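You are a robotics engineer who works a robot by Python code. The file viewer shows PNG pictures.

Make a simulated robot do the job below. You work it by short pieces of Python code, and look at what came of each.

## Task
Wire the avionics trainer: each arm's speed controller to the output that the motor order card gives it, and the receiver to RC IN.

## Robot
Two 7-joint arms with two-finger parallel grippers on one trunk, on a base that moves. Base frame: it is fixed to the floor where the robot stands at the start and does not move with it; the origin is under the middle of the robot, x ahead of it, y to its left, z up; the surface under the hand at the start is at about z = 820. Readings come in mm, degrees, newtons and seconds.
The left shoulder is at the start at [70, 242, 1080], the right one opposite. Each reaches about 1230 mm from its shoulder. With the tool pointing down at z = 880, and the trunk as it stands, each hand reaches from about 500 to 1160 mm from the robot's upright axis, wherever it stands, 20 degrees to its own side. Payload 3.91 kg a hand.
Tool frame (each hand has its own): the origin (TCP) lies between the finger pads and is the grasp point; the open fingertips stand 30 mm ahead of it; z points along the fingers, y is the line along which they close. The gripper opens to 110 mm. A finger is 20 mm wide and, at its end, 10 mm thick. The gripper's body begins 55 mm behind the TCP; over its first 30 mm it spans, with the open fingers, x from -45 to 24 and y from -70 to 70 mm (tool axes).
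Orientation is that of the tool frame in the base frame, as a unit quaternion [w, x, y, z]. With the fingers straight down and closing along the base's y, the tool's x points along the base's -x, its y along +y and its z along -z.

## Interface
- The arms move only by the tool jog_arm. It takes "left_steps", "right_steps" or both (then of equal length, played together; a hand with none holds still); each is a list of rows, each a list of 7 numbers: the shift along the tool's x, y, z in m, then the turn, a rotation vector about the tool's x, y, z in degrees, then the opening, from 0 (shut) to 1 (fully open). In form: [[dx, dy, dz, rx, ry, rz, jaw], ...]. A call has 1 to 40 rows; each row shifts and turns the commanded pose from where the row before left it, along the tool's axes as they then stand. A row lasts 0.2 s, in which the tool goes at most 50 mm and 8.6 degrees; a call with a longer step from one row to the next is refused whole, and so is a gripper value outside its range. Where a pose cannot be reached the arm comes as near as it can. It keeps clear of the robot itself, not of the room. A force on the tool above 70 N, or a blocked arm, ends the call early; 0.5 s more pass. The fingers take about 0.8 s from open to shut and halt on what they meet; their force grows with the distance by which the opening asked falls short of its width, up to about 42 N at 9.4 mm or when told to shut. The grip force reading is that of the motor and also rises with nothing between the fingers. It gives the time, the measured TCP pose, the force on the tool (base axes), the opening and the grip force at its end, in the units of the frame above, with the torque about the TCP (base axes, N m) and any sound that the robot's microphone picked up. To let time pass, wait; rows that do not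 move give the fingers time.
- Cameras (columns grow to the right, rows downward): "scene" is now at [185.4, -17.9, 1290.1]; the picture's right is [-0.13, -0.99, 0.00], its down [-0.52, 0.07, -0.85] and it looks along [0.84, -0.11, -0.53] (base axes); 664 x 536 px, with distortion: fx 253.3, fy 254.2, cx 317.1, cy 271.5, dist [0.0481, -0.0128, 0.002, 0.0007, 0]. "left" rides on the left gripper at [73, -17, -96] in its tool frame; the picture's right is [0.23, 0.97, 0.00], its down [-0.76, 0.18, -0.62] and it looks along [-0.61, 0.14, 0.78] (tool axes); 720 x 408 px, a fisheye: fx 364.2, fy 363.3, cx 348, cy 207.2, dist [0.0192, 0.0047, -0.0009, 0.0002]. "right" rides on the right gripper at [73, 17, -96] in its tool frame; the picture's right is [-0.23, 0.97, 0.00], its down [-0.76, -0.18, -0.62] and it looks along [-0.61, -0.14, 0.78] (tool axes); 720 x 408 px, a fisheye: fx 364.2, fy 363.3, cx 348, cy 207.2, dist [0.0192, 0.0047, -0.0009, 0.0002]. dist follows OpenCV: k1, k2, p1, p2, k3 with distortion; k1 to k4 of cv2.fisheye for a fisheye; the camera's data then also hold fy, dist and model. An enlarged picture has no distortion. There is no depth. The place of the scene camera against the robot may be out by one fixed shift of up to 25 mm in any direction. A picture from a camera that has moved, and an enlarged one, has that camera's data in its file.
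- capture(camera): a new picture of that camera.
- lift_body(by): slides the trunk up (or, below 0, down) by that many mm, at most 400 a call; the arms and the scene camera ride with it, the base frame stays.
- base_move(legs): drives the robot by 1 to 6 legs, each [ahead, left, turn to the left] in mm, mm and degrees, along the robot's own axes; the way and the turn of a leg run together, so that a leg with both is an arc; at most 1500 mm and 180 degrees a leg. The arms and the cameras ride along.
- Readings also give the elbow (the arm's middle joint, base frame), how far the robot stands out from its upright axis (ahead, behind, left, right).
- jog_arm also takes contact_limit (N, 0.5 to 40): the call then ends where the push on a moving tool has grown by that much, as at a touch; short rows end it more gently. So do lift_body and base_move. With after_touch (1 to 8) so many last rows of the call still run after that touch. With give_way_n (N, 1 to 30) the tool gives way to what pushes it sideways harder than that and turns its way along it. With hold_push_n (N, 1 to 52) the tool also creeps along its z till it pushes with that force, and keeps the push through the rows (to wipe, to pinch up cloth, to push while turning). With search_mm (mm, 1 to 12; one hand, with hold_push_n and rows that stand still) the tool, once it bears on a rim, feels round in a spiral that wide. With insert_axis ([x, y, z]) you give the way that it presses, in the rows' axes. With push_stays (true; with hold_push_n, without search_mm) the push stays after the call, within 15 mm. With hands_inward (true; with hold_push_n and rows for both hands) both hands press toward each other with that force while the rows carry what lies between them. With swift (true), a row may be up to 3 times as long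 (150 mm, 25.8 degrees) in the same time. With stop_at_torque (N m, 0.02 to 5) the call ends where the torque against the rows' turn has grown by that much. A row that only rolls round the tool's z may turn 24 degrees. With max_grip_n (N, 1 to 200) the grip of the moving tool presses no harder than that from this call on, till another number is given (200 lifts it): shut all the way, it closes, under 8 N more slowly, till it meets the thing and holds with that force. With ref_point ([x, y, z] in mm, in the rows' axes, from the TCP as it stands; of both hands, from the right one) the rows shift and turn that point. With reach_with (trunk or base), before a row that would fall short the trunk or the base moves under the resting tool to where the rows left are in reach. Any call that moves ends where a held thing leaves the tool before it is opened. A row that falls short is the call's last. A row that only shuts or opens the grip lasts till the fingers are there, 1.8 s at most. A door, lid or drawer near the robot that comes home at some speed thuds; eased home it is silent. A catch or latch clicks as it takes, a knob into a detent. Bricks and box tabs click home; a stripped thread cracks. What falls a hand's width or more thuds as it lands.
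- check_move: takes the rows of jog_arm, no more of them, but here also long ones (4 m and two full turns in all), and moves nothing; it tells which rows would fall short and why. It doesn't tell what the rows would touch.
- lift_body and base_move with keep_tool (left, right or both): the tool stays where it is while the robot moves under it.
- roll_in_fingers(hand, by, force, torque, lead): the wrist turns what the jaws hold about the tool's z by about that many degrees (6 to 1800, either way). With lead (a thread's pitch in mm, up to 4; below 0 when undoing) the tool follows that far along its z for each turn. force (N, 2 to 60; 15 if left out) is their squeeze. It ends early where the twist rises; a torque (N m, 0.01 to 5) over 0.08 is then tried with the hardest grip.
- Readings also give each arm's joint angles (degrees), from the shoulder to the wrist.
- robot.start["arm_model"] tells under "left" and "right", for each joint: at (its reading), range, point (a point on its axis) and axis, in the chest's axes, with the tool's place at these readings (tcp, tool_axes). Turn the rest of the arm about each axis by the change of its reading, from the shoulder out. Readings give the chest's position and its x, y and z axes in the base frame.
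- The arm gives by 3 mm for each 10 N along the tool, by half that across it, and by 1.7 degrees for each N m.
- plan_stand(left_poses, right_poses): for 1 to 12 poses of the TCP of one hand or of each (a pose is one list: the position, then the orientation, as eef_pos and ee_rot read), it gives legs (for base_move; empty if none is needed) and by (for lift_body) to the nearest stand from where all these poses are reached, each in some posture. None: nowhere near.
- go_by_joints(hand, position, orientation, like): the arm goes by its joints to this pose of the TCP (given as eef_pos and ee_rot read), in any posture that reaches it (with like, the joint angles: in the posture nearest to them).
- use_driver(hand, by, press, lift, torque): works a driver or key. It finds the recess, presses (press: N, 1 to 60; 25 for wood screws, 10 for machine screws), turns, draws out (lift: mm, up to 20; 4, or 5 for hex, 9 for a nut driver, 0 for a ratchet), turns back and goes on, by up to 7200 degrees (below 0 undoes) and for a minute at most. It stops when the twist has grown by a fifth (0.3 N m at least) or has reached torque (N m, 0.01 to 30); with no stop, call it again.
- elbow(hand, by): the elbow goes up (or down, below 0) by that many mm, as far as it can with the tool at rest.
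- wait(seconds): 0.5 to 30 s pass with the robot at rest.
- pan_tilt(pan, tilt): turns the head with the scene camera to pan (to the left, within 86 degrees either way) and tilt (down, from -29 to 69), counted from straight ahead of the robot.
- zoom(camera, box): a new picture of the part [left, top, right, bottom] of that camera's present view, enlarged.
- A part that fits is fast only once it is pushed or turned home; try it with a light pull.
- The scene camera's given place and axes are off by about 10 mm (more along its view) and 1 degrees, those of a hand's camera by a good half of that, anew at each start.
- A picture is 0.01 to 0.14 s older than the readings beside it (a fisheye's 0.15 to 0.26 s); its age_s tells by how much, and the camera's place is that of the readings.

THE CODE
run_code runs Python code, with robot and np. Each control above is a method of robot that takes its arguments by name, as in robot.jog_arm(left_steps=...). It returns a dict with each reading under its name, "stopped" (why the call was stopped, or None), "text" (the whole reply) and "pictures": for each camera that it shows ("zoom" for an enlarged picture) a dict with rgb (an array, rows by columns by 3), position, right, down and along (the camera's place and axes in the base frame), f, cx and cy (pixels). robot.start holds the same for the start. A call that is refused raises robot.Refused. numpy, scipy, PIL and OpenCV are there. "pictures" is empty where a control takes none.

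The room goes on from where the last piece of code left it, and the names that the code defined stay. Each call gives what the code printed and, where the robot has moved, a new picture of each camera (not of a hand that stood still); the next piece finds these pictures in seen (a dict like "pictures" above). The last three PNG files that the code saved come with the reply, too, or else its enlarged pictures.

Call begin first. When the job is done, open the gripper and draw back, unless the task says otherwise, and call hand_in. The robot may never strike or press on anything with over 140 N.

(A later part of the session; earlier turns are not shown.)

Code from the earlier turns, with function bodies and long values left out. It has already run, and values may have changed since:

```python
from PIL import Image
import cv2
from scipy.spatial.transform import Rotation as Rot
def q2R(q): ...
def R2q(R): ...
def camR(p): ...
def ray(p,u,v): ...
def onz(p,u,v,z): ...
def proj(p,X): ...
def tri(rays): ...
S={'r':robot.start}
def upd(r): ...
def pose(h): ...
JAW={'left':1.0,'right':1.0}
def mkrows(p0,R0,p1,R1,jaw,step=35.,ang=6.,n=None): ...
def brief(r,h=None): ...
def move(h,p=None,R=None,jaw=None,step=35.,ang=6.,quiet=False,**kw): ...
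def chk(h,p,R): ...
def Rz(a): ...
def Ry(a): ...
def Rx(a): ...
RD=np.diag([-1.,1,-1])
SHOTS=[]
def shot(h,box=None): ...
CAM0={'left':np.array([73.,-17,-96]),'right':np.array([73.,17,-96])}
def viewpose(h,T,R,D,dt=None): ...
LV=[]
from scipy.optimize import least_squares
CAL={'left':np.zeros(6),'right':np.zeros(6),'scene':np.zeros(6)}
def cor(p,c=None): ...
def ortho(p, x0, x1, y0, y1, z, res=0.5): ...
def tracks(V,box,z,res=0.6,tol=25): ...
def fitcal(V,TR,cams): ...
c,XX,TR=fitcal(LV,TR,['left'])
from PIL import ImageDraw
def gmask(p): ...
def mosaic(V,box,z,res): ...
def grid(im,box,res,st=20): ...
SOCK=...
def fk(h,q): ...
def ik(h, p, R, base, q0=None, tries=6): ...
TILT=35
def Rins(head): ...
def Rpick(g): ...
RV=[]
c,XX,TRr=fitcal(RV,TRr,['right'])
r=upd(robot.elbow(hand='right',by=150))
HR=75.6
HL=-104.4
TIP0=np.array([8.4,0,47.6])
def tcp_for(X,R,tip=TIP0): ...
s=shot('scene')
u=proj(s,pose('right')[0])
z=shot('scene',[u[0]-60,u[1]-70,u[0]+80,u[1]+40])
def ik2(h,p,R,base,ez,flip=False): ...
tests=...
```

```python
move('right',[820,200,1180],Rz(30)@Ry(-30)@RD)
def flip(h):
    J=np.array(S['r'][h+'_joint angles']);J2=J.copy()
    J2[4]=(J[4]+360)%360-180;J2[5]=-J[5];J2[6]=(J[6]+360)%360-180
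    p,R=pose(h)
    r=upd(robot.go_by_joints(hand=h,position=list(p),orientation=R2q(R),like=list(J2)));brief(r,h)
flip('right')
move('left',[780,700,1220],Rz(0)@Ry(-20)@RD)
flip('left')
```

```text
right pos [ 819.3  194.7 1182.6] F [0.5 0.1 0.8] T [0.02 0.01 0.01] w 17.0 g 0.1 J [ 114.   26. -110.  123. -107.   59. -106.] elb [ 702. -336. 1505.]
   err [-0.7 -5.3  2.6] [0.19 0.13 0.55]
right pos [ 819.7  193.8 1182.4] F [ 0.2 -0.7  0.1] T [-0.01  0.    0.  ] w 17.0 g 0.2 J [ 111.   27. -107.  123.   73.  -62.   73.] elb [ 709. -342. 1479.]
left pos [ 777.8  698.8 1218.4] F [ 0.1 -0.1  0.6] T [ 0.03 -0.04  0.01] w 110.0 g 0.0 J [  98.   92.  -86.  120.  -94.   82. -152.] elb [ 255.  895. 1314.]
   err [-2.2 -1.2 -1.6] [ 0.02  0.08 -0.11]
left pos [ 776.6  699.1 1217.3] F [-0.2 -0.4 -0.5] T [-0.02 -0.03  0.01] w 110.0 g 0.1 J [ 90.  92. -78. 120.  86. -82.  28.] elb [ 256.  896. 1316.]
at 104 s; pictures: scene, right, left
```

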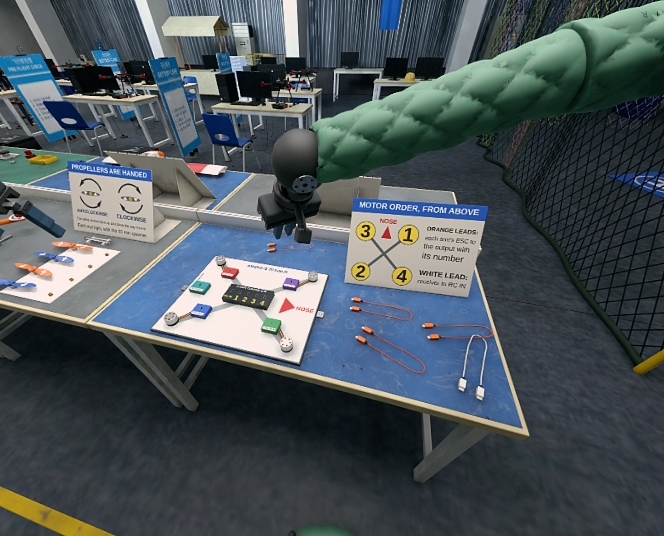

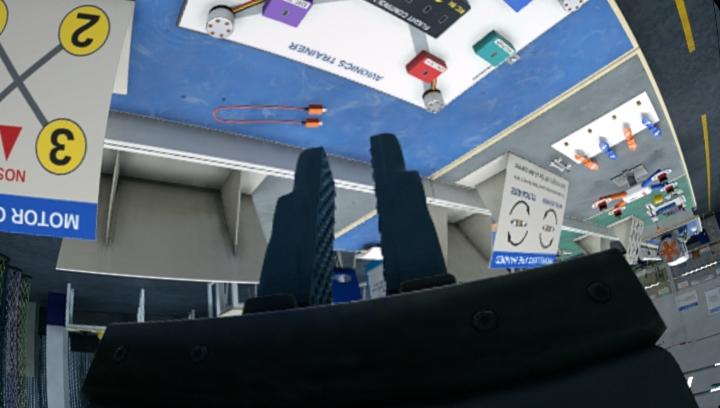

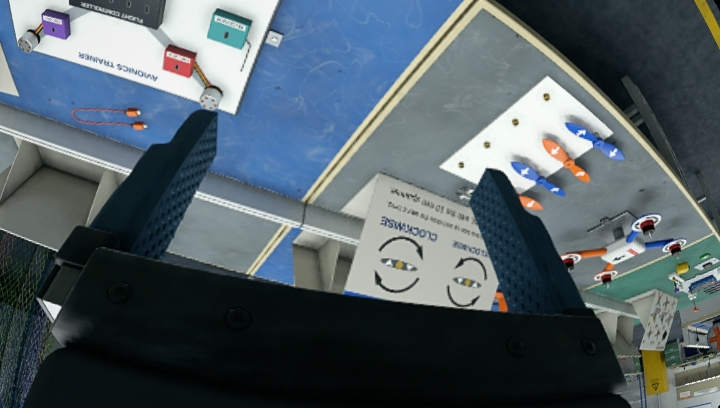

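```python
W=[625,-280,828]
move('right',[700,-200,1150],Rz(-20)@RD,jaw=0.6)
WV=[]
for R,D in [(Rz(-20)@RD,220),(Rz(-20)@Ry(40)@RD,220),(Rz(50)@Ry(5)@RD,220)]:
    p=viewpose('right',W,R,D); t=chk('right',p,R); print(p,t)
    if 'every row' not in t: continue
    move('right',p,R); upd(robot.wait(seconds=0.5))
    f=shot('right');u=proj(cor(f),W)
    WV.append(shot('right',[u[0]-75,max(0,u[1]-75),u[0]+75,max(0,u[1]-75)+150]))
    Image.fromarray(WV[-1]['rgb']).save(f'w{len(WV)}.png')
```

```text
right pos [ 701.4 -199.  1147.3] F [-0.1  0.2  0.7] T [ 0.    0.   -0.02] w 66.0 g 0.0 J [ 118.   70. -116.  136.   96.  -83.   84.] elb [ 436. -626. 1392.]
   err [ 1.4  1.  -2.7] [ 0.09 -0.13 -0.15]
[ 621.24 -277.93  937.24] every row is in reach
right pos [ 618.8 -280.2  939.1] F [ 0.2 -0.7  0. ] T [0.03 0.   0.02] w 66.0 g 0.1 J [  98.   83. -125.  138.   69.  -71.   79.] elb [ 339. -662. 1296.]
   err [-2.44 -2.27  1.86] [-0.02 -0.11 -0.15]
[ 688.15 -302.29  914.41] every row is in reach
right pos [ 688.9 -300.9  915.7] F [0.3 0.6 0.4] T [-0.02 -0.01  0.01] w 66.0 g 0.1 J [  92.   70. -121.  112.  115.  -84.   54.] elb [ 456. -627. 1294.]
   err [0.75 1.39 1.29] [-0.14  0.02  0.08]
[ 627.9  -275.52  937.19] every row is in reach
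right pos [ 628.5 -274.7  936.9] F [-0.2 -0.5  0.4] T [ 0.01  0.02 -0.01] w 66.0 g 0.0 J [  95.   79. -122.  137.   72.  -76.   10.] elb [ 375. -653. 1300.]
   err [ 0.6   0.82 -0.29] [0.03 0.33 0.09]
at 115 s; pictures: scene, right, w1.png, w2.png, w3.png
```

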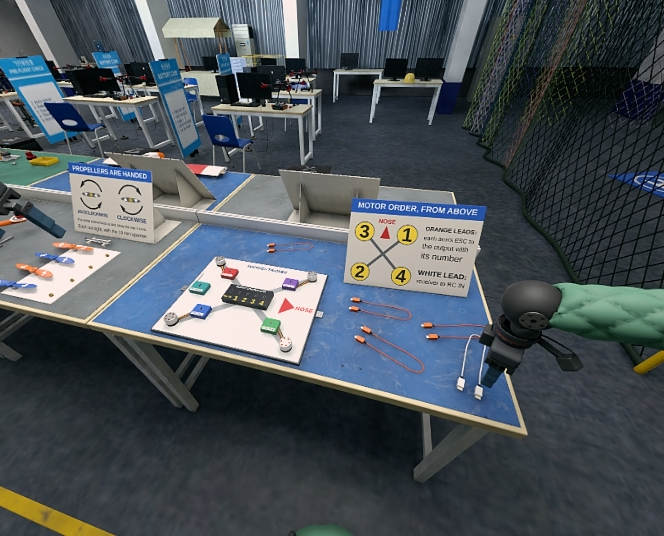

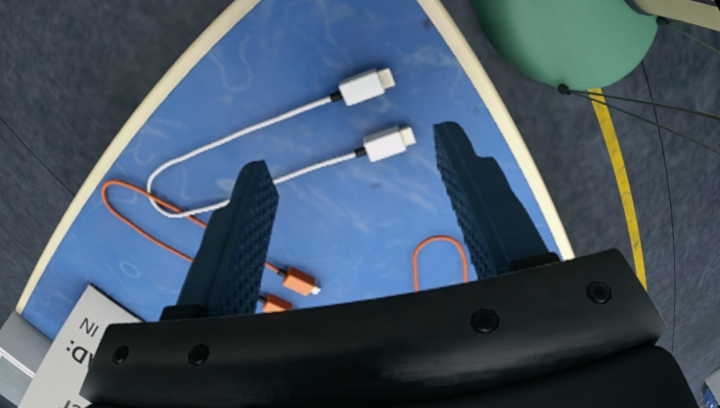

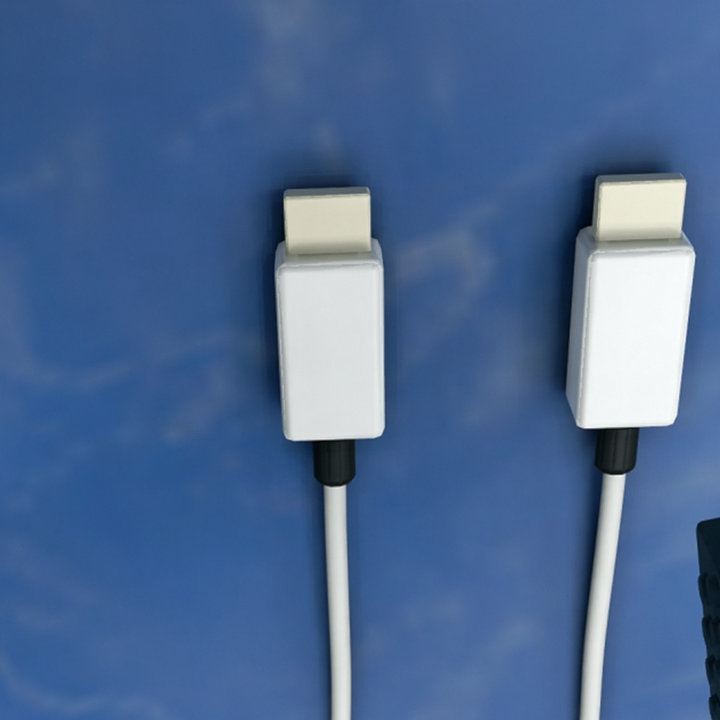

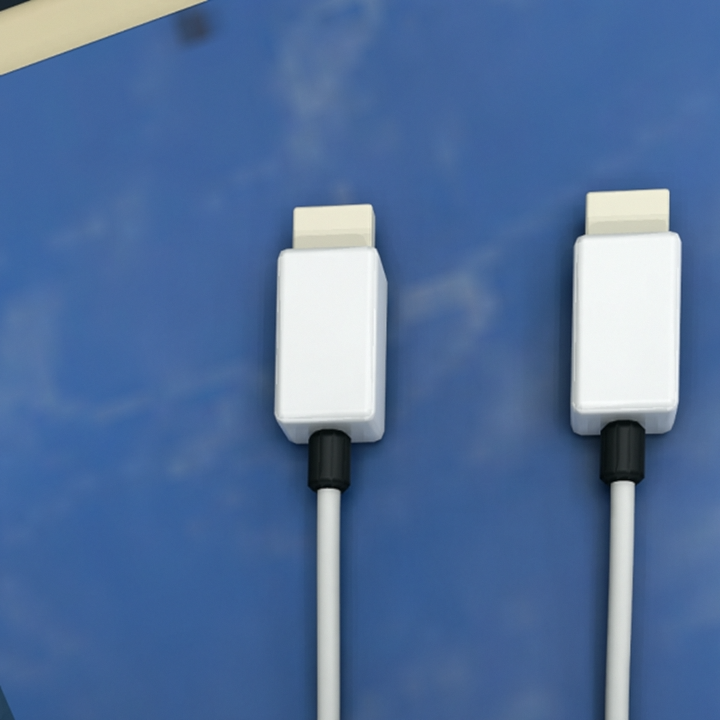

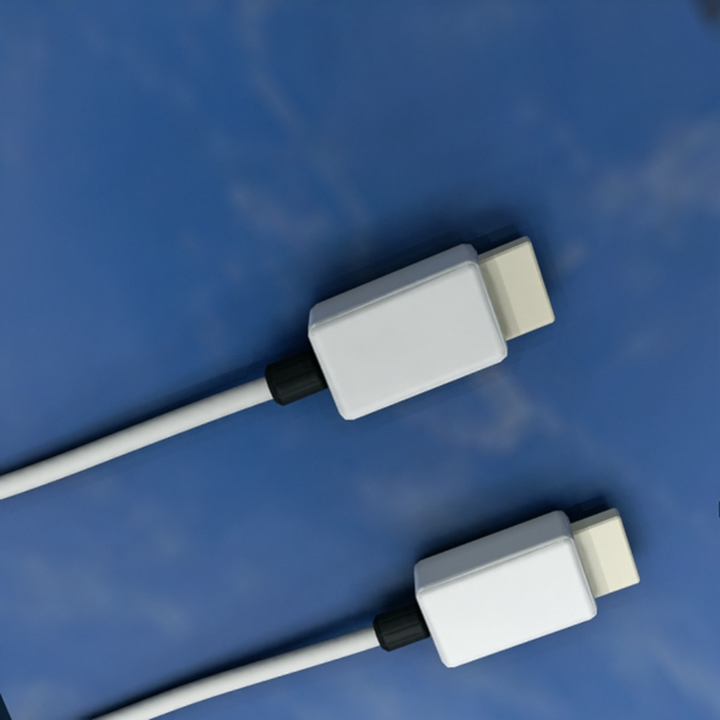

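```python
pts={'FL':[(277,265),(277,249),(477,259)],'FR':[(383,263),(377,248),(507,361)],'BL':[(284,440),(275,417),(307,327)],'BR':[(384,438),(375,416),(345,421)],'TL':[(283,196),(293,208),(528,237)],'TR':[(370,193),(373,204),(555,322)],'boot':[(335,484),(329,487),(269,386)],
'1FL':[(589,251),(577,236),(572,538)],'1FR':[(695,248),(681,233),(597,616)],'1BL':[(577,429),(574,409),(418,591)],'1BR':[(677,426),(678,407),(448,668)],'1TL':[(597,183),(587,193),(616,509)],'1TR':[(686,179),(668,189),(640,582)]}
Q={}
for k,v in pts.items():
    X,e=tri([ray(cor(p),*u) for p,u in zip(WV,v)]);Q[k]=X;print(k,X,np.round(e,2))
n=np.linalg.norm
print('w',n(Q['FL']-Q['FR']),n(Q['BL']-Q['BR']),'len',n(Q['FL']-Q['BL']),n(Q['FR']-Q['BR']),'tipw',n(Q['TL']-Q['TR']),'tip',(Q['TL']+Q['TR']-Q['FL']-Q['FR'])/2)
for s in ['','1']:
    d=Q[s+'FL']+Q[s+'FR']-Q[s+'BL']-Q[s+'BR'];print(np.degrees(np.arctan2(d[1],d[0])),(Q[s+'FL']+Q[s+'FR']+Q[s+'BL']+Q[s+'BR'])/4)
```

```text
FL [ 603.14 -279.05  831.08] [0.94 0.95 1.53]
FR [ 610.61 -267.45  830.96] [0.8  0.92 1.37]
BL [ 623.16 -291.25  831.51] [0.85 0.53 1.25]
BR [ 630.39 -279.57  831.34] [1.03 0.53 1.38]
TL [ 597.5  -274.39  826.68] [0.93 0.67 1.34]
TR [ 603.39 -264.67  827.1 ] [0.78 0.78 1.33]
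boot [ 634.05 -289.94  826.9 ] [1.06 0.4  1.37]
1FL [ 623.98 -244.2   831.21] [0.66 1.03 1.48]
1FR [ 631.08 -232.7   830.75] [0.84 0.86 1.38]
1BL [ 643.88 -256.41  831.65] [0.96 0.8  1.52]
1BR [ 651.   -244.83  831.52] [1.08 0.76 1.47]
1TL [ 618.19 -239.72  826.54] [1.02 0.5  1.34]
1TR [ 623.96 -230.09  827.42] [0.78 1.02 1.36]
w 13.798867875714956 13.747744515468561 len 23.453343496947852 23.201432217573934 tipw 11.364725824194641 tip [-6.43  3.72 -4.13]
148.58131018668396 [ 616.82 -279.33  831.22]
148.57701968236597 [ 637.49 -244.54  831.28]
at 115 s; pictures: none, as the robot has not moved
```

```python
def grip(h,jaw,n=1,**kw):
    JAW[h]=jaw
    r=upd(robot.jog_arm(**{h+'_steps':[[0,0,0,0,0,0,jaw]]*n},**kw));return r
def drawpts(p,P,I=None,col='red',lines=None):
    I=Image.fromarray(p['rgb']) if I is None else I;d=ImageDraw.Draw(I);uv=np.atleast_2d(proj(cor(p),P))
    for u in uv: d.ellipse([u[0]-2,u[1]-2,u[0]+2,u[1]+2],fill=col)
    for a,b in (lines or []): d.line([*uv[a],*uv[b]],fill=col)
    return I
def fingers(h,w=None):
    p,R=pose(h);w=S['r'][h+'_gripper_width'] if w is None else w
    return np.array([p+R@[x,s*w/2,z] for s in (-1,1) for x,z in [(10,0),(10,30),(-10,30),(-10,0)]])
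FL=[(0,1),(1,2),(2,3),(4,5),(5,6),(6,7)]
for h in ['right','left']:
    grip(h,0.25);upd(robot.wait(seconds=0.5));brief(S['r'],h)
    z=shot(h,[270,90,450,270]);drawpts(z,fingers(h),lines=FL).save(h+'f.png')
```

```text
right pos [ 628.8 -275.   937.1] F [0.9 0.2 0.5] T [ 0.   -0.03  0.  ] w 27.2 g 0.0 J [  95.   79. -122.  137.   72.  -76.   10.] elb [ 376. -655. 1300.]
left pos [ 777.6  698.4 1219.3] F [-0.6 -0.1 -0.4] T [ 0.   -0.03  0.  ] w 27.3 g 0.0 J [ 90.  92. -78. 120.  86. -81.  28.] elb [ 252.  896. 1316.]
at 118 s; pictures: scene, right, left, rightf.png, leftf.png
```

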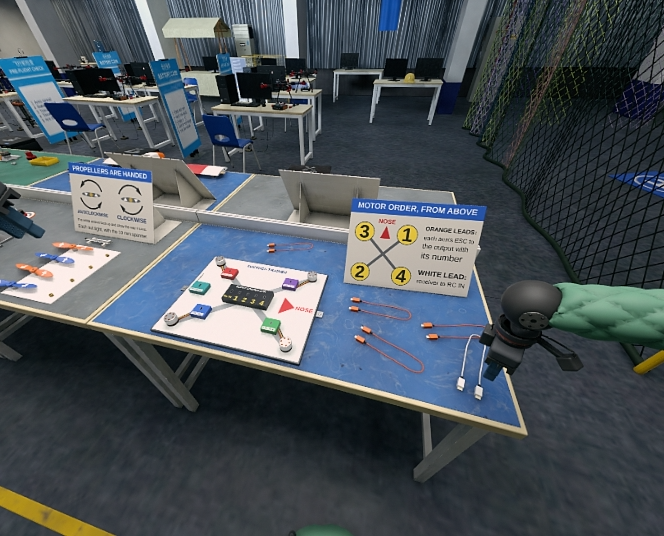

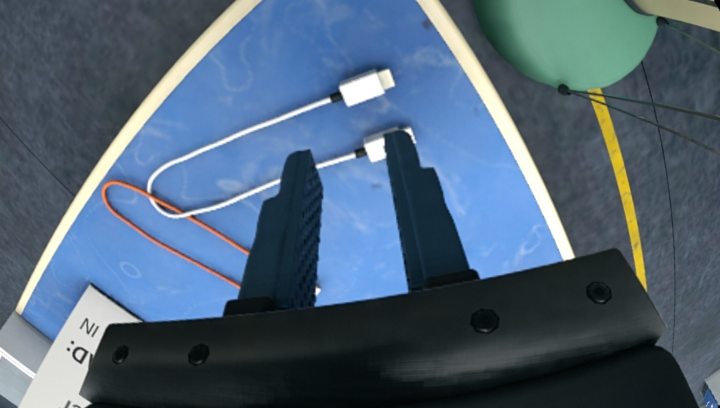

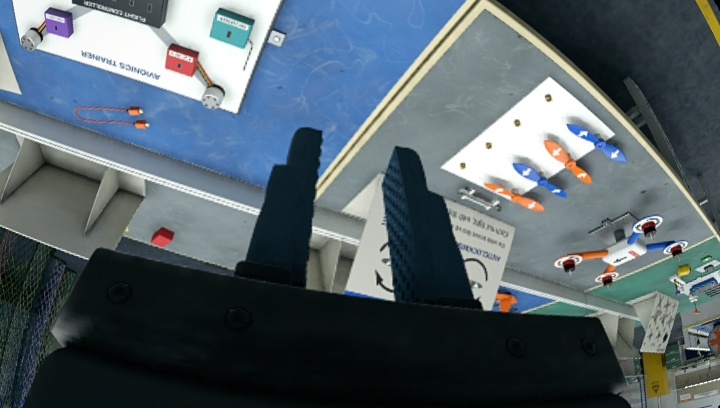

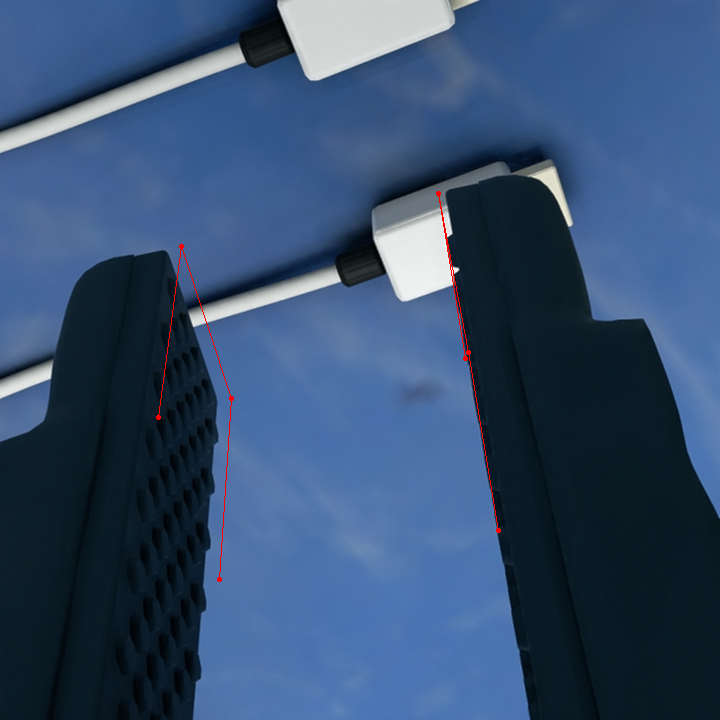

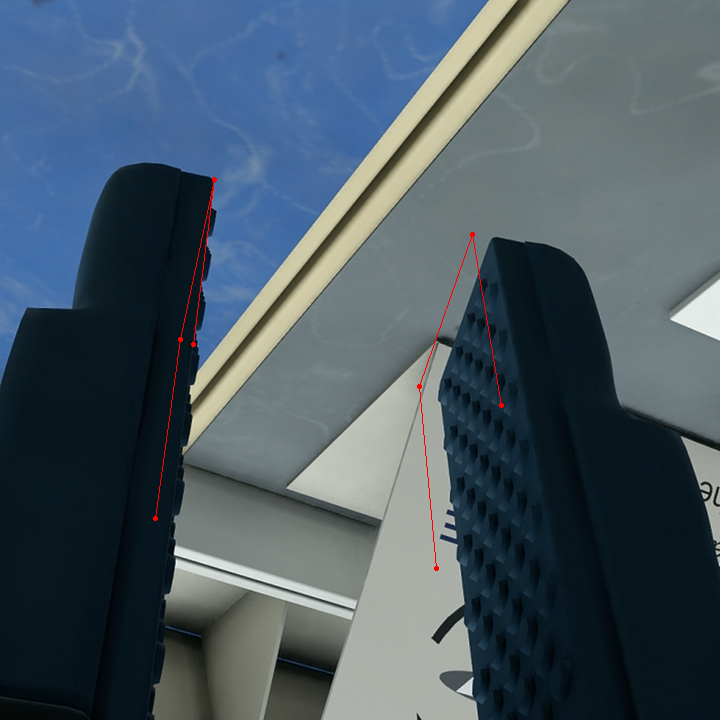

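```python
s35,c35=np.sin(np.radians(TILT)),np.cos(np.radians(TILT))
U_T=np.array([s35,0,c35]);N_T=np.array([c35,0,-s35]);APEX=np.array([-10,0,30.])
ZT=820.3
def pickpose(C,g,clear=1.5,back=15.,L=24.):
    R=Rpick(g);gv=np.array([np.cos(np.radians(g)),np.sin(np.radians(g)),0])
    A=np.array([C[0],C[1],0])+gv*(L/2-back)+[0,0,ZT+clear]
    return A-R@APEX,R
base=(166,110,0,1315)
for C,g in [([637,-245],148.6),([640,-200],180),([640,-200],200),([740,0],200),([740,0],215),([740,0],180),([740,-60],180)]:
    p,R=pickpose(C,g);print(C,g,[ik2('left',p,R,base,ez,True) for ez in (-220,-120,-20)])
    print('    right',[ik2('right',p,R,base,ez,True) for ez in (-220,-120,-20)])
for C,g in [([617,-279],148.6),([780,-20],55),([900,-20],80),([790,-230],88)]:
    p,R=pickpose(C,g);print('right',C,g,[ik2('right',p,R,base,ez,True) for ez in (-220,-120,-20)])
```

```text
[637, -245] 148.6 [array([  64.,  -20., -101.,   58.,  113., -111.,   54.]), array([  77.,  -24., -121.,   58.,  136., -100.,   46.]), array([  91.,  -35., -145.,   58.,  165.,  -91.,   31.])]
    right [array([ 27.,  64., -52., 107., 112., -99.,  67.]), array([ 58.,  68., -92., 107., 121., -86.,  61.]), array([  90.,   63., -133.,  107.,  133.,  -74.,   52.])]
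[640, -200] 180 [array([  66.,   -4., -100.,   75.,  123.,  -87.,   76.]), array([  78.,   -8., -117.,   75.,  142.,  -77.,   66.]), array([  90.,  -17., -134.,   75.,  165.,  -70.,   52.])]
    right [array([  46.,   56.,  -75.,  108.,  105., -111.,   55.]), array([  70.,   56., -105.,  108.,  113.,  -98.,   51.]), array([  90.,   49., -133.,  108.,  123.,  -84.,   44.])]
[640, -200] 200 [array([  66.,    2., -101.,   84.,  125.,  -69.,   88.]), array([  78.,   -2., -116.,   84.,  144.,  -59.,   77.]), array([  90.,  -10., -132.,   84.,  169.,  -53.,   61.])]
    right [array([  51.,   52.,  -81.,  110.,   96., -120.,   45.]), array([  72.,   51., -109.,  110.,  104., -105.,   42.]), array([  90.,   44., -133.,  110.,  113.,  -91.,   37.])]
[740, 0] 200 [array([ 65.,  20., -94.,  88., 123., -82.,  80.]), array([  78.,   17., -113.,   88.,  138.,  -71.,   70.]), array([  90.,   10., -132.,   88.,  158.,  -63.,   57.])]
    right [array([  63.,   30.,  -91.,   93.,  106., -115.,   51.]), array([  77.,   27., -112.,   93.,  117., -102.,   45.]), array([  90.,   20., -131.,   93.,  129.,  -89.,   37.])]
[740, 0] 215 [array([ 64.,  25., -94.,  93., 123., -69.,  88.]), array([  77.,   22., -113.,   93.,  139.,  -58.,   78.]), array([  90.,   15., -131.,   93.,  162.,  -51.,   62.])]
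    right [array([  63.,   27.,  -94.,   94.,   99., -121.,   42.]), array([  77.,   24., -113.,   94.,  110., -108.,   38.]), array([  90.,   17., -131.,   94.,  121.,  -94.,   31.])]
[740, 0] 180 [array([ 65.,  14., -95.,  82., 119., -97.,  68.]), array([  78.,   11., -114.,   82.,  134.,  -86.,   60.]), array([  90.,    3., -132.,   82.,  153.,  -77.,   48.])]
    right [array([  61.,   35.,  -89.,   93.,  113., -104.,   62.]), array([  76.,   32., -110.,   93.,  124.,  -92.,   55.]), array([  90.,   25., -131.,   93.,  138.,  -81.,   45.])]
[740, -60] 180 [array([ 66.,   8., -96.,  77., 120., -96.,  69.]), array([  78.,    4., -114.,   77.,  137.,  -85.,   60.]), array([  90.,   -4., -134.,   77.,  157.,  -77.,   47.])]
    right [array([  59.,   40.,  -86.,   95.,  111., -108.,   59.]), array([  75.,   38., -109.,   95.,  122.,  -95.,   53.]), array([  90.,   31., -131.,   95.,  135.,  -83.,   44.])]
right [617, -279] 148.6 [array([  18.,   66.,  -43.,  108.,  110., -102.,   65.]), array([ 52.,  72., -85., 108., 119., -89.,  59.]), array([  90.,   67., -133.,  108.,  130.,  -76.,   50.])]
right [780, -20] 55 [array([  39.,   61.,  -77.,  124.,   34.,  -24., -158.]), array([  68.,   60., -111.,  124.,    3.,  -19., -117.]), array([  90.,   51., -139.,  124.,  -32.,  -23.,  -72.])]
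right [900, -20] 80 [array([ 50.,  52., -76., 101., 109., -35., 121.]), array([  71.,   52., -105.,  101.,  133.,  -23.,  106.]), array([  90.,   46., -132.,  101., -178.,  -17.,   65.])]
right [790, -230] 88 [array([ 17.,  66., -40., 104., 119., -57.,  97.]), array([ 50.,  73., -82., 104., 135., -46.,  87.]), array([  90.,   68., -132.,  104.,  161.,  -38.,   67.])]
at 118 s; pictures: none, as the robot has not moved
```

```python
from scipy.optimize import minimize
DIM={'w':dict(L=24.,W=14.2,H=11.,tl=8.,tw=11.6,th=4.4),'o':dict(L=24.,W=14.,H=11.,tl=8.,tw=8.4,th=4.4)}
def boxpts(c,Rp,x0,x1,w,hh): return np.array([c+Rp@[x,y,z] for x in (x0,x1) for y in (-w/2,w/2) for z in (-hh/2,hh/2)])
BL=[(0,1),(1,3),(3,2),(2,0),(4,5),(5,7),(7,6),(6,4),(0,4),(1,5),(2,6),(3,7)]
def plugpts(c,Rp,k):
    D=DIM[k];c=np.array(c,float)
    return boxpts(c,Rp,-D['L']/2,D['L']/2,D['W'],D['H']),boxpts(c,Rp,D['L']/2,D['L']/2+D['tl'],D['tw'],D['th'])
def drawplug(p,c,Rp,k,I=None,col='red'):
    b,t=plugpts(c,Rp,k);I=Image.fromarray(p['rgb']) if I is None else I;d=ImageDraw.Draw(I)
    for P in (b,t):
        uv=proj(cor(p),P)
        for a,e in BL: d.line([*uv[a],*uv[e]],fill=col)
    return I
def plugness(rgb,k):
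    f=rgb.astype(np.float32)+1
    r=f[...,0]/f[...,2];v=f[...,0]
    return np.clip((r-0.62)/0.12,0,1)*np.clip((v-45)/25,0,1)
def sil(p,c,Rp,k,shape):
    m=np.zeros(shape,np.uint8)
    for P in plugpts(c,Rp,k):
        uv=proj(p,P);hull=cv2.convexHull((uv*16).astype(np.int32));cv2.fillConvexPoly(m,hull,255,cv2.LINE_AA,4)
    return m.astype(np.float32)/255
def fitplug(V,C,g,k):
    V=V if isinstance(V,list) else [V]
    M=[cv2.GaussianBlur(plugness(p['rgb'],k),(0,0),1.5) for p in V];Pc=[cor(p) for p in V];zc=ZT+DIM[k]['H']/2
    def cost(x): return -sum((sil(q,[x[0],x[1],zc],Rz(x[2]),k,m.shape)*(m-0.5)).sum() for q,m in zip(Pc,M))
    st=min([np.array([C[0]+a,C[1]+b,g]) for a in (-10,-5,0,5,10) for b in (-10,-5,0,5,10)],key=cost)
    for sc in (1,.3):
        s=minimize(cost,st,method='Nelder-Mead',options=dict(initial_simplex=np.vstack([st,st+np.diag([3,3,10.])*sc]),xatol=.03,fatol=1));st=s.x
    area=sum(sil(q,[st[0],st[1],zc],Rz(st[2]),k,m.shape).sum() for q,m in zip(Pc,M))
    print('plug',st,'fill',round(-s.fun/area+.5,3))
    return np.array([st[0],st[1],zc]),st[2]
def look(h,X,half=60):
    f=shot(h);u=proj(cor(f),X);Hh,Ww=f['rgb'].shape[:2]
    x0=min(max(0,u[0]-half),Ww-2*half);y0=min(max(0,u[1]-half),Hh-2*half)
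    return shot(h,[x0,y0,x0+2*half,y0+2*half])
def goto(h,p,R,tol=0.5,n=3,**kw):
    r=move(h,p,R,quiet=True,**kw)
    for i in range(n):
        if r['stopped']: break
        pp,RR=pose(h)
        if np.linalg.norm(pp-p)<tol and np.degrees(Rot.from_matrix(RR@R.T).magnitude())<0.3: break
        r=move(h,p,R,quiet=True,**kw)
    brief(r,h);pp,RR=pose(h);print('   err',pp-p,np.degrees(Rot.from_matrix(RR@R.T).as_rotvec()));return r
C,g=np.array([637.5,-244.5,826]),148.6
p,R=pickpose(C,g)
move('right',p+[0,0,100],R,jaw=0.27)
goto('right',p+[0,0,25],R)
z=look('right',C,75);C,g=fitplug(z,C,g,'w');drawplug(z,C,Rz(g),'w').save('z.png')
s=shot('scene');u=proj(s,pose('right')[0]);z=shot('scene',[u[0]-60,u[1]-90,u[0]+80,u[1]+30]);Image.fromarray(z['rgb']).save('z2.png')
```

```text
right pos [ 655.2 -256.8  947.8] F [-0.1  0.4  0.1] T [ 0.   -0.02 -0.03] w 30.2 g 0.0 J [  93.   71. -123.  114.  131.  -84.   60.] elb [ 452. -629. 1300.]
   err [-0.94 -0.92  0.6 ] [ 0.01 -0.01  0.28]
right pos [ 656.  -255.   872.9] F [0.3 0.7 0.1] T [0.01 0.   0.01] w 30.2 g 0.0 J [  86.   67. -122.  109.  129.  -79.   56.] elb [ 478. -616. 1268.]
   err [-0.14  0.88  0.7 ] [-0.14 -0.13 -0.22]
plug [ 638.01 -246.1   149.13] fill 0.903
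at 124 s; pictures: scene, right, z.png, z2.png
```

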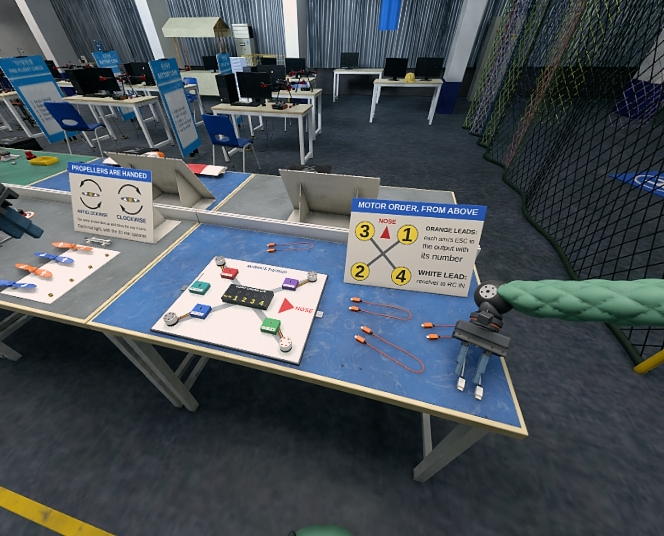

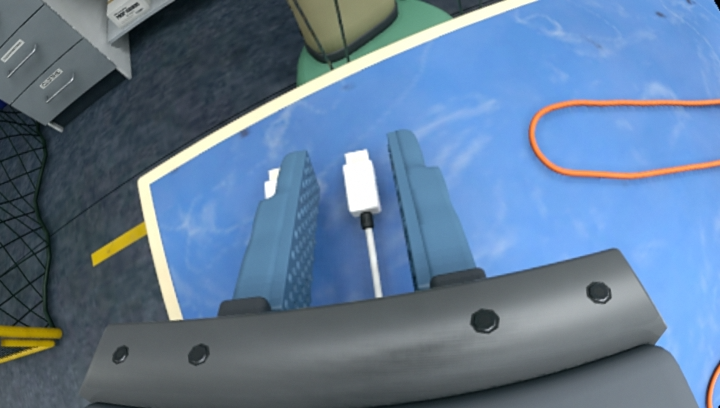

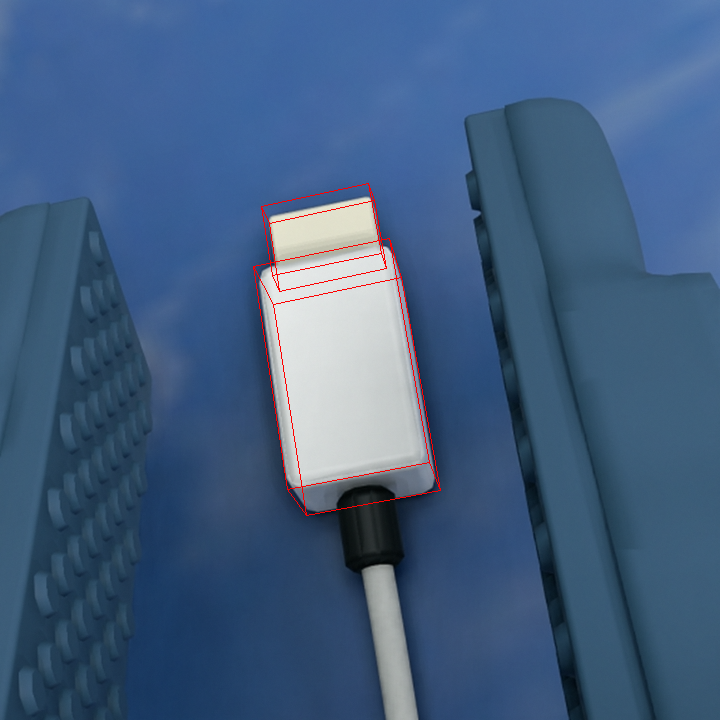

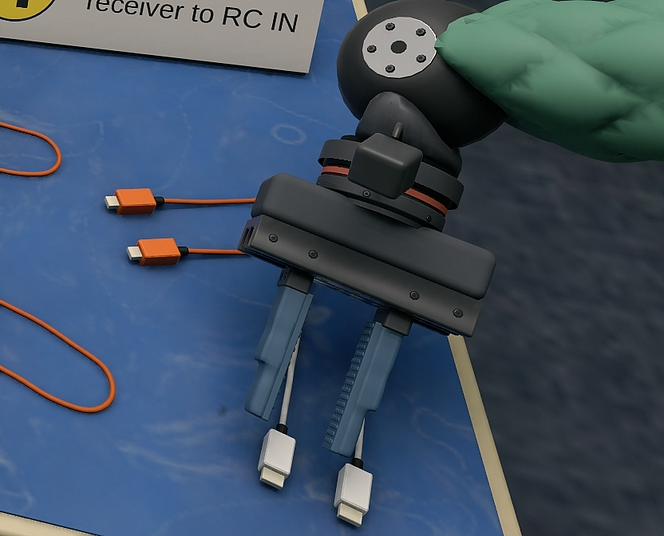

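```python
def rel(h,d,**kw):
    p,R=pose(h);return move(h,p+np.array(d,float),R,**kw)
def apexz(h):
    p,R=pose(h);return (p+R@APEX)[2]
p,R=pickpose(C,g)
goto('right',p+[0,0,6],R)
r=rel('right',[0,0,-11],step=0.8,contact_limit=3)
print(r['text'][:200]);print('apex z',apexz('right'))
r=upd(robot.wait(seconds=0.5));brief(r,'right');print('apex z',apexz('right'))
```

```text
right pos [ 657.6 -255.8  853.2] F [0.2 0.3 0.4] T [-0.01  0.   -0.02] w 30.2 g 0.0 J [  84.   66. -122.  107.  129.  -78.   54.] elb [ 486. -614. 1261.]
   err [0.84 1.51 0.  ] [ 0.14 -0.31  0.15]
right pos [ 657.9 -257.4  845.5] F [ 0.6 -0.4  0.4] T [-0.04  0.01  0.01] w 30.2 g 0.0 J [  83.   66. -122.  107.  128.  -78.   54.] elb [ 487. -610. 1259.]
STOPPED stopped in row 12 (right hand): the force on the tool changed by as much as was asked; the commanded pose now lies on the row's line, as far along as the tool got
   err [ 0.3 -1.6  3.3] [0. 0. 0.]
time_s: 130.2
left_eef_pos: [778.2, 698.4, 1218.3]
left_ee_rot: [0.174, 0.0, 0.985, -0.001]
left_wrist_force: [-0.1, -0.3, -0.8]
left_wrist_torque: [0.03, 0.03, 0.02]
left_gripper_width: 27.3
left_fin
apex z 820.0370261941295
right pos [ 657.9 -257.7  845.5] F [ 0.2 -0.5  0.4] T [-0.03  0.    0.  ] w 30.2 g 0.0 J [  83.   66. -122.  107.  128.  -78.   54.] elb [ 490. -609. 1255.]
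apex z 820.0415293523431
at 131 s; pictures: scene, right
```

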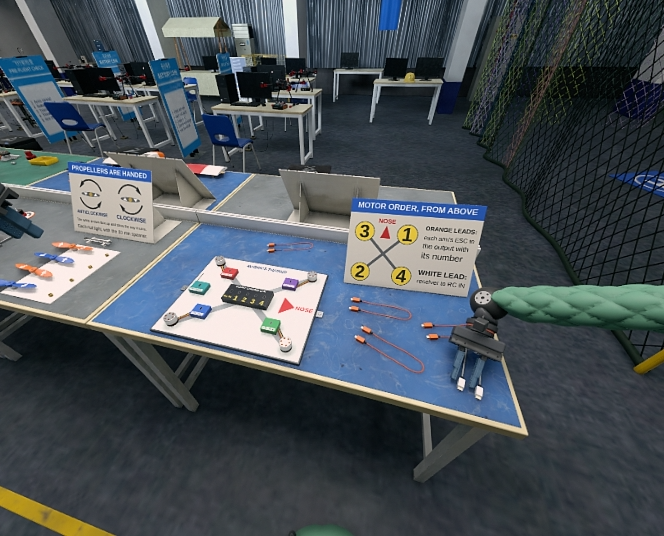

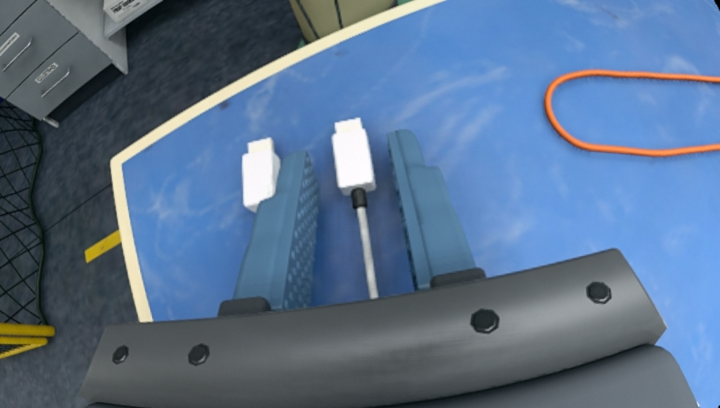

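```python
ZT=820.0;DIM['w'].update(L=23.6,tl=7.5,W=14.0,tw=11.4)
rel('right',[0,0,1.2])
r=grip('right',0.0);brief(r,'right');r=upd(robot.wait(seconds=0.5));brief(r,'right');print(apexz('right'))
z=look('right',C,75);C2,g2=fitplug(z,C,g,'w');drawpts(z,fingers('right'),drawplug(z,C2,Rz(g2),'w'),'yellow',FL).save('z.png')
p,R=pose('right');print(R.T@(C2-p),R.T@Rz(g2))
```

```text
right pos [ 657.  -257.1  847.3] F [-0.1  0.1 -0.2] T [-0.01  0.02 -0.01] w 30.2 g 0.1 J [  83.   66. -122.  107.  128.  -78.   54.] elb [ 490. -609. 1255.]
   err [-0.9  0.6  0.6] [0. 0. 0.]
right pos [ 657.  -257.5  847.4] F [-0.8  0.9 -1.4] T [-0.02  0.   -0.01] w 12.9 g 42.0 J [  83.   66. -122.  107.  128.  -78.   54.] elb [ 490. -609. 1255.]
right pos [ 657.  -257.5  847.4] F [-0.7 -0.5 -0.4] T [0. 0. 0.] w 12.9 g 41.6 J [  83.   66. -122.  107.  128.  -78.   54.] elb [ 490. -609. 1255.]
821.932416420398
plug [ 636.82 -246.5   149.99] fill 0.81
[-4.65 -0.98 31.39] [[ 0.58 -0.    0.82]
 [-0.01 -1.    0.  ]
 [ 0.82 -0.01 -0.58]]
at 133 s; pictures: scene, right, z.png
```

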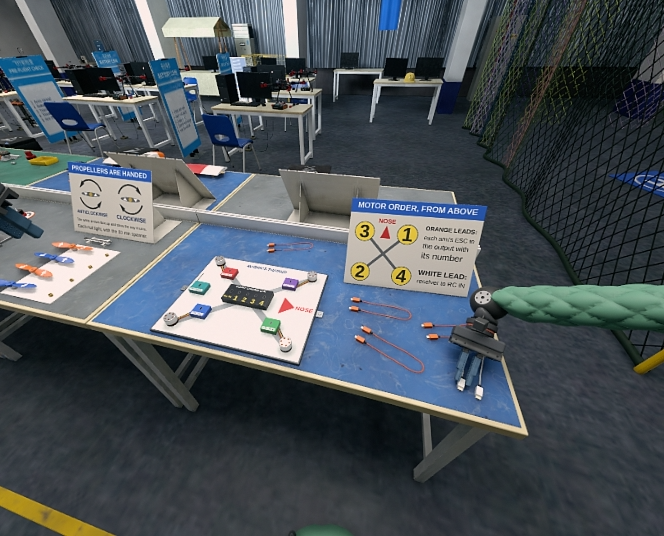

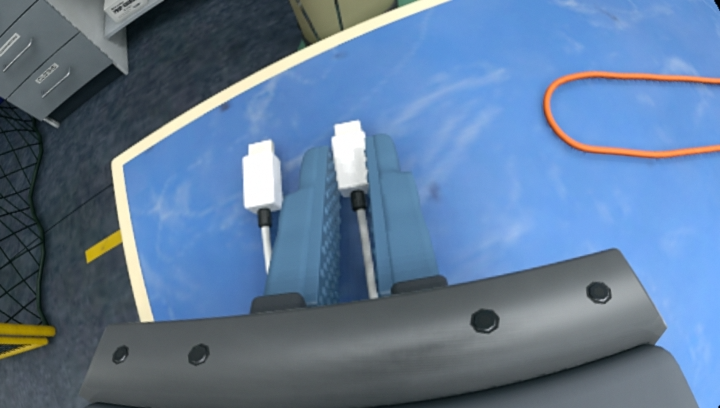

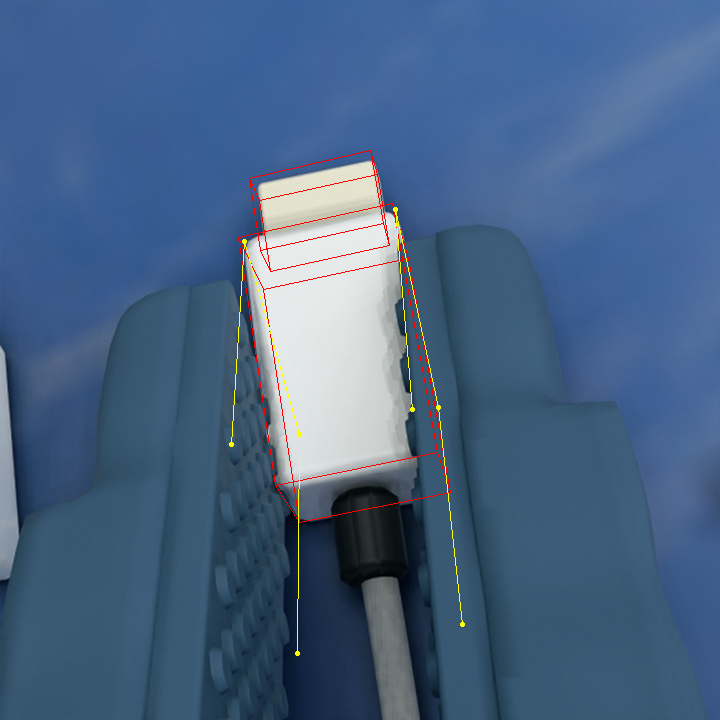

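```python
for s in SHOTS[-12:]:
    if s['cam']=='right':
        p,R=s['tcp'];print(s.get('model'),R.T@(s['position']-p),(R.T@camR(s)).T.ravel().round(3),s['f'],s['cx'],s['cy'])
z=shot('right',[270,90,450,270]);drawpts(z,fingers('right'),lines=FL).save('z.png')
f=shot('right');drawpts(f,fingers('right'),lines=FL).crop([270,90,450,270]).resize((720,720),Image.LANCZOS).save('z2.png')
```

```text
fisheye [ 72.78  15.32 -95.25] [-0.23  0.97 -0.   -0.76 -0.18 -0.62 -0.61 -0.14  0.78] 364.2 348.0 207.2
None [ 72.78  15.32 -95.25] [-0.23  0.97 -0.   -0.76 -0.18 -0.62 -0.61 -0.14  0.78] 1543.6 350.2 865.4
fisheye [ 74.64  15.62 -96.28] [-0.23  0.97 -0.   -0.76 -0.18 -0.62 -0.61 -0.14  0.78] 364.2 348.0 207.2
None [ 74.64  15.62 -96.28] [-0.23  0.97 -0.   -0.76 -0.18 -0.62 -0.61 -0.14  0.78] 1545.1 345.4 861.4
None [ 74.75  15.76 -96.24] [-0.23  0.97  0.   -0.76 -0.18 -0.62 -0.61 -0.14  0.78] 1379.8 309.9 472.4
fisheye [ 71.11  14.42 -95.79] [-0.23  0.97  0.   -0.76 -0.18 -0.62 -0.61 -0.14  0.78] 364.2 348.0 207.2
None [ 71.11  14.42 -95.79] [-0.23  0.97  0.   -0.76 -0.18 -0.62 -0.61 -0.14  0.78] 1682.2 281.0 464.3
fisheye [ 70.6   14.55 -94.97] [-0.23  0.97  0.   -0.76 -0.18 -0.62 -0.6  -0.14  0.78] 364.2 348.0 207.2
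None [ 70.6   14.55 -94.97] [-0.23  0.97  0.   -0.76 -0.18 -0.62 -0.6  -0.14  0.78] 1668.3 320.4 566.0
at 133 s; pictures: z.png, z2.png
```

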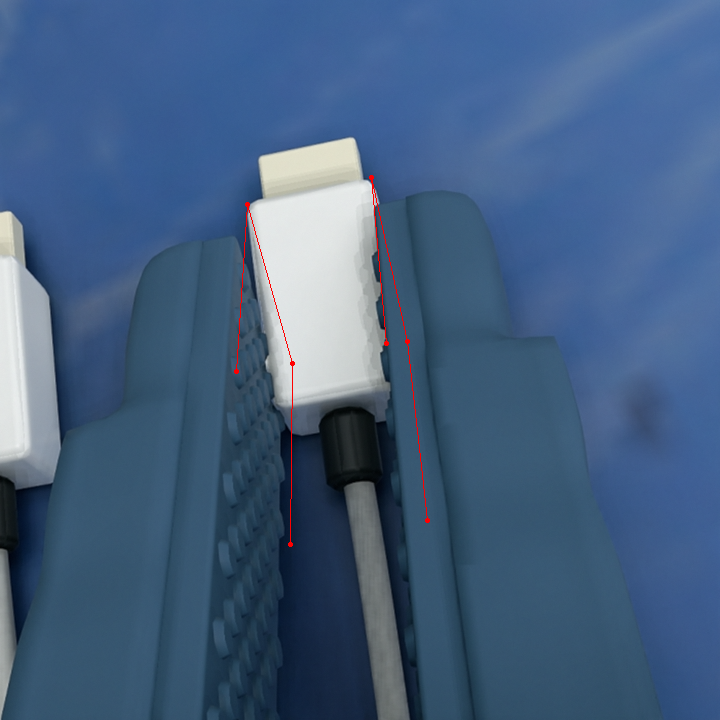

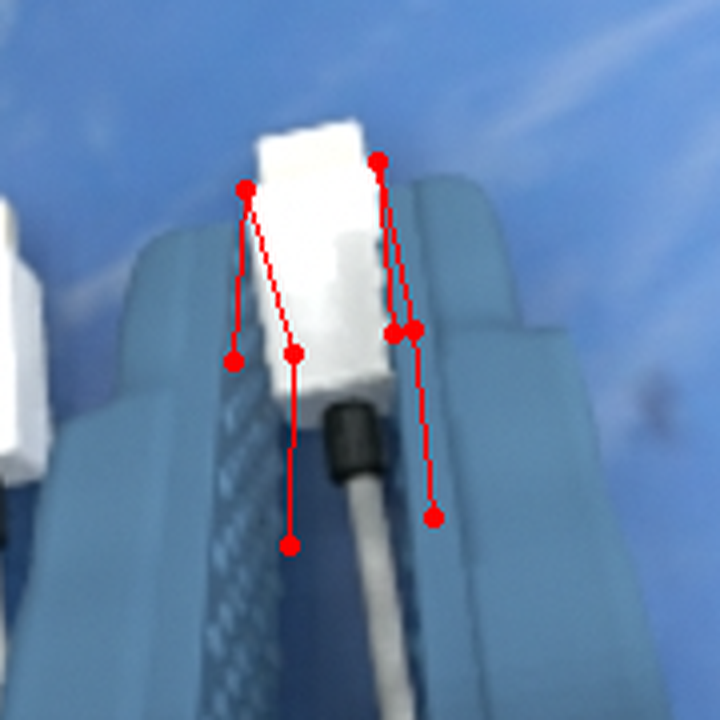

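```python
for s in SHOTS:
    if s['cam']!='scene' and s.get('model'):
        p,R=s['tcp'];h=s['cam'];print(h,p,R.T@(s['position']-p),s['position']-p-R@CAM0[h],(R.T@camR(s))[:,2]*100)
```

```text
left [ 857.6  349.  1068.1] [ 73.27 -17.92 -95.51] [-0.23 -0.93 -0.51] [-60.68  14.29  78.19]
left [ 867.3  283.2 1038.8] [ 73.24 -16.09 -95.74] [-0.76  0.52 -0.31] [-60.88  14.06  78.07]
left [ 885.7  317.8 1053.9] [ 73.05 -15.82 -94.92] [-0.86 -0.04 -1.35] [-60.46  14.36  78.35]
left [ 939.4  364.  1060.3] [ 71.7  -15.55 -96.19] [-1.93 -0.28 -0.04] [-60.86  14.42  78.03]
left [ 917.1  371.4 1069.7] [ 72.09 -16.5  -95.84] [-0.84 -0.5  -0.39] [-60.69  14.26  78.18]
left [885.4 274.  993.2] [ 71.45 -15.75 -96.08] [-1.43 -1.26 -0.58] [-60.81  14.03  78.14]
left [854.7 452.9 999.5] [ 71.96 -16.72 -96.63] [-1.21 -0.28  0.13] [-60.81  13.94  78.15]
left [974.6 431.1 979.8] [ 71.62 -15.73 -95.15] [-1.6   0.24 -1.26] [-60.87  14.14  78.08]
left [884.6 262.6 975.3] [ 75.74 -16.32 -94.62] [-0.68 -2.09 -2.24] [-60.74  14.25  78.15]
left [914.8 329.3 969.2] [ 72.42 -16.46 -94.82] [-0.08  0.94 -1.06] [-60.65  14.43  78.19]
left [794.8 294.9 998.3] [ 74.41 -18.1  -95.46] [-1.05 -1.1  -1.08] [-60.74  14.31  78.14]
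left [ 815.4  444.7 1203. ] [ 73.6  -17.15 -94.27] [-0.6  -0.15 -1.73] [-60.62  14.22  78.25]
right [ 825.9  350.2 1048.2] [ 75.05  14.34 -94.84] [-1.67 -2.66 -1.65] [-60.58 -14.03  78.3 ]
right [802.7 264.7 975.9] [ 73.01  16.62 -95.66] [ 0.29 -0.29 -0.31] [-60.78 -14.14  78.14]
right [ 889.8  413.7 1021.5] [ 72.43  14.96 -95.5 ] [-0.99 -1.91 -0.38] [-60.71 -14.04  78.21]
right [ 936.5  362.8 1031.3] [ 70.13  15.21 -95.41] [-1.78 -2.62 -1.33] [-60.83 -14.31  78.06]
right [963.6 243.8 978.6] [ 72.11  14.39 -96.19] [-2.61 -0.89 -0.12] [-60.59 -13.92  78.34]
right [ 887.8  404.9 1002.2] [ 70.65  16.97 -96.15] [-1.65 -1.62 -0.46] [-60.48 -14.08  78.38]
right [ 916.7  320.3 1060.9] [ 72.81  19.09 -94.89] [ 0.1  -2.09 -1.12] [-60.54 -14.28  78.3 ]
right [930.8 311.7 999.2] [ 73.31  19.24 -95.05] [-1.51 -1.68 -0.96] [-60.76 -14.28  78.13]
right [907.4 295.1 997.8] [ 73.44  16.79 -96.32] [ 0.07 -0.55  0.2 ] [-60.66 -13.82  78.29]
right [ 618.6 -280.7  939.1] [ 71.16  15.93 -95.23] [ 1.37 -1.64 -0.76] [-60.78 -14.01  78.16]
right [ 688.8 -300.6  915.6] [ 72.78  15.32 -95.25] [-0.86 -1.48 -0.71] [-60.69 -14.28  78.18]
right [ 628.8 -274.7  936.9] [ 74.64  15.62 -96.28] [ 0.02 -2.13  0.42] [-60.59 -14.17  78.28]
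right [ 656.  -255.   872.9] [ 71.11  14.42 -95.79] [-0.57 -2.68 -1.66] [-60.64 -14.21  78.23]
right [ 657.  -257.5  847.4] [ 70.6   14.55 -94.97] [-0.78 -2.37 -2.56] [-60.53 -14.01  78.36]
right [ 657.  -257.5  847.4] [ 70.6   14.55 -94.97] [-0.78 -2.37 -2.56] [-60.53 -14.01  78.36]
at 133 s; pictures: none, as the robot has not moved
```

```python
CAX={}
for h in ['left','right']:
    M=np.mean([s['tcp'][1].T@camR(s) for s in SHOTS if s['cam']==h],0);U,_,Vt=np.linalg.svd(M);CAX[h]=U@Vt
def fromtcp(s):
    q=dict(s);p,R=s['tcp'];h=s['cam'];q['position']=p+R@CAM0[h];q['right'],q['down'],q['along']=(R@CAX[h]).T;return q
c1,X1,_=fitcal([fromtcp(s) for s in LV],TR,['left']);print(np.percentile(X1[:,2],[10,75]))
c2,X2,_=fitcal([fromtcp(s) for s in RV],TRr,['right']);print(np.percentile(X2[:,2],[10,75]))
print(CAL)
for k in ['FL','BR','1FL']:
    print(tri([ray(cor(fromtcp(p),c2),*u) for p,u in zip(WV,pts[k])]))
```

```text
cal [-1.05 -0.41 -1.6  -0.61 -0.16 -0.31] med resid 0.6543884718567194 before 1.985419887937415
[834.21 855.64]
cal [-1.1   0.42 -0.55  0.33  0.28 -0.02] med resid 0.5270475045096751 before 0.8388195680026558
[830.47 852.91]
{'left': array([-1.39, -2.01, -1.93, -0.72, -0.11, -0.4 ]), 'right': array([-1.28, -1.03, -2.5 , -0.23,  0.34,  0.05]), 'scene': array([0., 0., 0., 0., 0., 0.])}
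(array([ 602.62, -277.38,  829.84]), [0.5564861141590579, 0.9265075468584797, 1.4030361340821074])
(array([ 629.95, -277.87,  829.77]), [0.7217108291858977, 0.5969743160609627, 1.1701987190593848])
(array([ 623.47, -242.44,  829.67]), [0.6915707821425239, 0.8596597714294437, 1.4067736411994904])
at 133 s; pictures: none, as the robot has not moved
```

```python
FZ={h:[s for s in SHOTS if s['cam']==h and s.get('model') is None and abs(s['f']-1379.8)<3][0] for h in ['left','right']}
FOBS={'right':[((10,-1,30),(167,250)),((10,1,30),(447,190)),((-10,-1,30),(217,402))],'left':[((10,-1,30),(213,178)),((10,1,30),(492,237)),((-10,1,30),(440,387))]}
def fitcal2(V,TR,h,c0):
    V=[fromtcp(s) for s in V];fz=fromtcp(FZ[h]);pz,Rz_=FZ[h]['tcp']
    N=[[ (j,camR(V[j]).T@ray(V[j],*u)[1]) for j,u in tr] for tr in TR[::2]]
    def res(c,full=False):
        C=[cor(p,c[:6]) for p in V];Rs=[camR(q) for q in C];o=[];XX=[]
        for tr in N:
            rs=[(C[j]['position'],Rs[j]@n/np.linalg.norm(n)) for j,n in tr]
            X,_=tri(rs);XX.append(X)
            for oo,d in rs: o.append(np.cross(X-oo,d)*300/np.linalg.norm(X-oo))
        f=np.array([proj(cor(fz,c[:6]),pz+Rz_@[a[0],a[1]*(13.6+c[6]),a[2]])-u for a,u in FOBS[h]]).ravel()
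        if full: return np.array(o),np.array(XX),f
        return np.r_[np.array(o).ravel()*0.15,f/2,c[:6]*[.2,.2,.2,1.5,1.5,1.5]]
    s=least_squares(res,np.r_[c0,1]);o,XX,f=res(s.x,True);print(s.x,np.median(np.linalg.norm(o,axis=1)),f,np.percentile(XX[:,2],[10,75]));return s.x[:6]
CALG={k:v.copy() for k,v in CAL.items()}
CAL['left']=fitcal2(LV,TR,'left',c1);CAL['right']=fitcal2(RV,TRr,'right',c2)
_shot=shot
def shot(h,box=None):
    p=_shot(h,box)
    return p if h=='scene' else fromtcp(p)
z=look('right',C,75);C2,g2=fitplug(z,C,g,'w');drawpts(z,fingers('right'),drawplug(z,C2,Rz(g2),'w'),'yellow',FL).save('z.png')
p,R=pose('right');print(R.T@(C2-p))
```

```text
[-2.15 -2.72 -1.95 -0.89 -0.1  -0.06  1.14] 0.7915401321710944 [ 0.02 -1.01  1.33 -0.95 -1.74  1.52] [833.26 854.16]
[-3.36 -1.99 -0.66 -0.06  0.63  0.13  0.98] 0.6831216306934424 [-0.78 -1.32 -0.28  0.14  0.35  0.81] [830.78 852.09]
plug [ 634.93 -244.42  149.  ] fill 0.828
[-3.1  -0.17 33.58]
at 133 s; pictures: z.png
```

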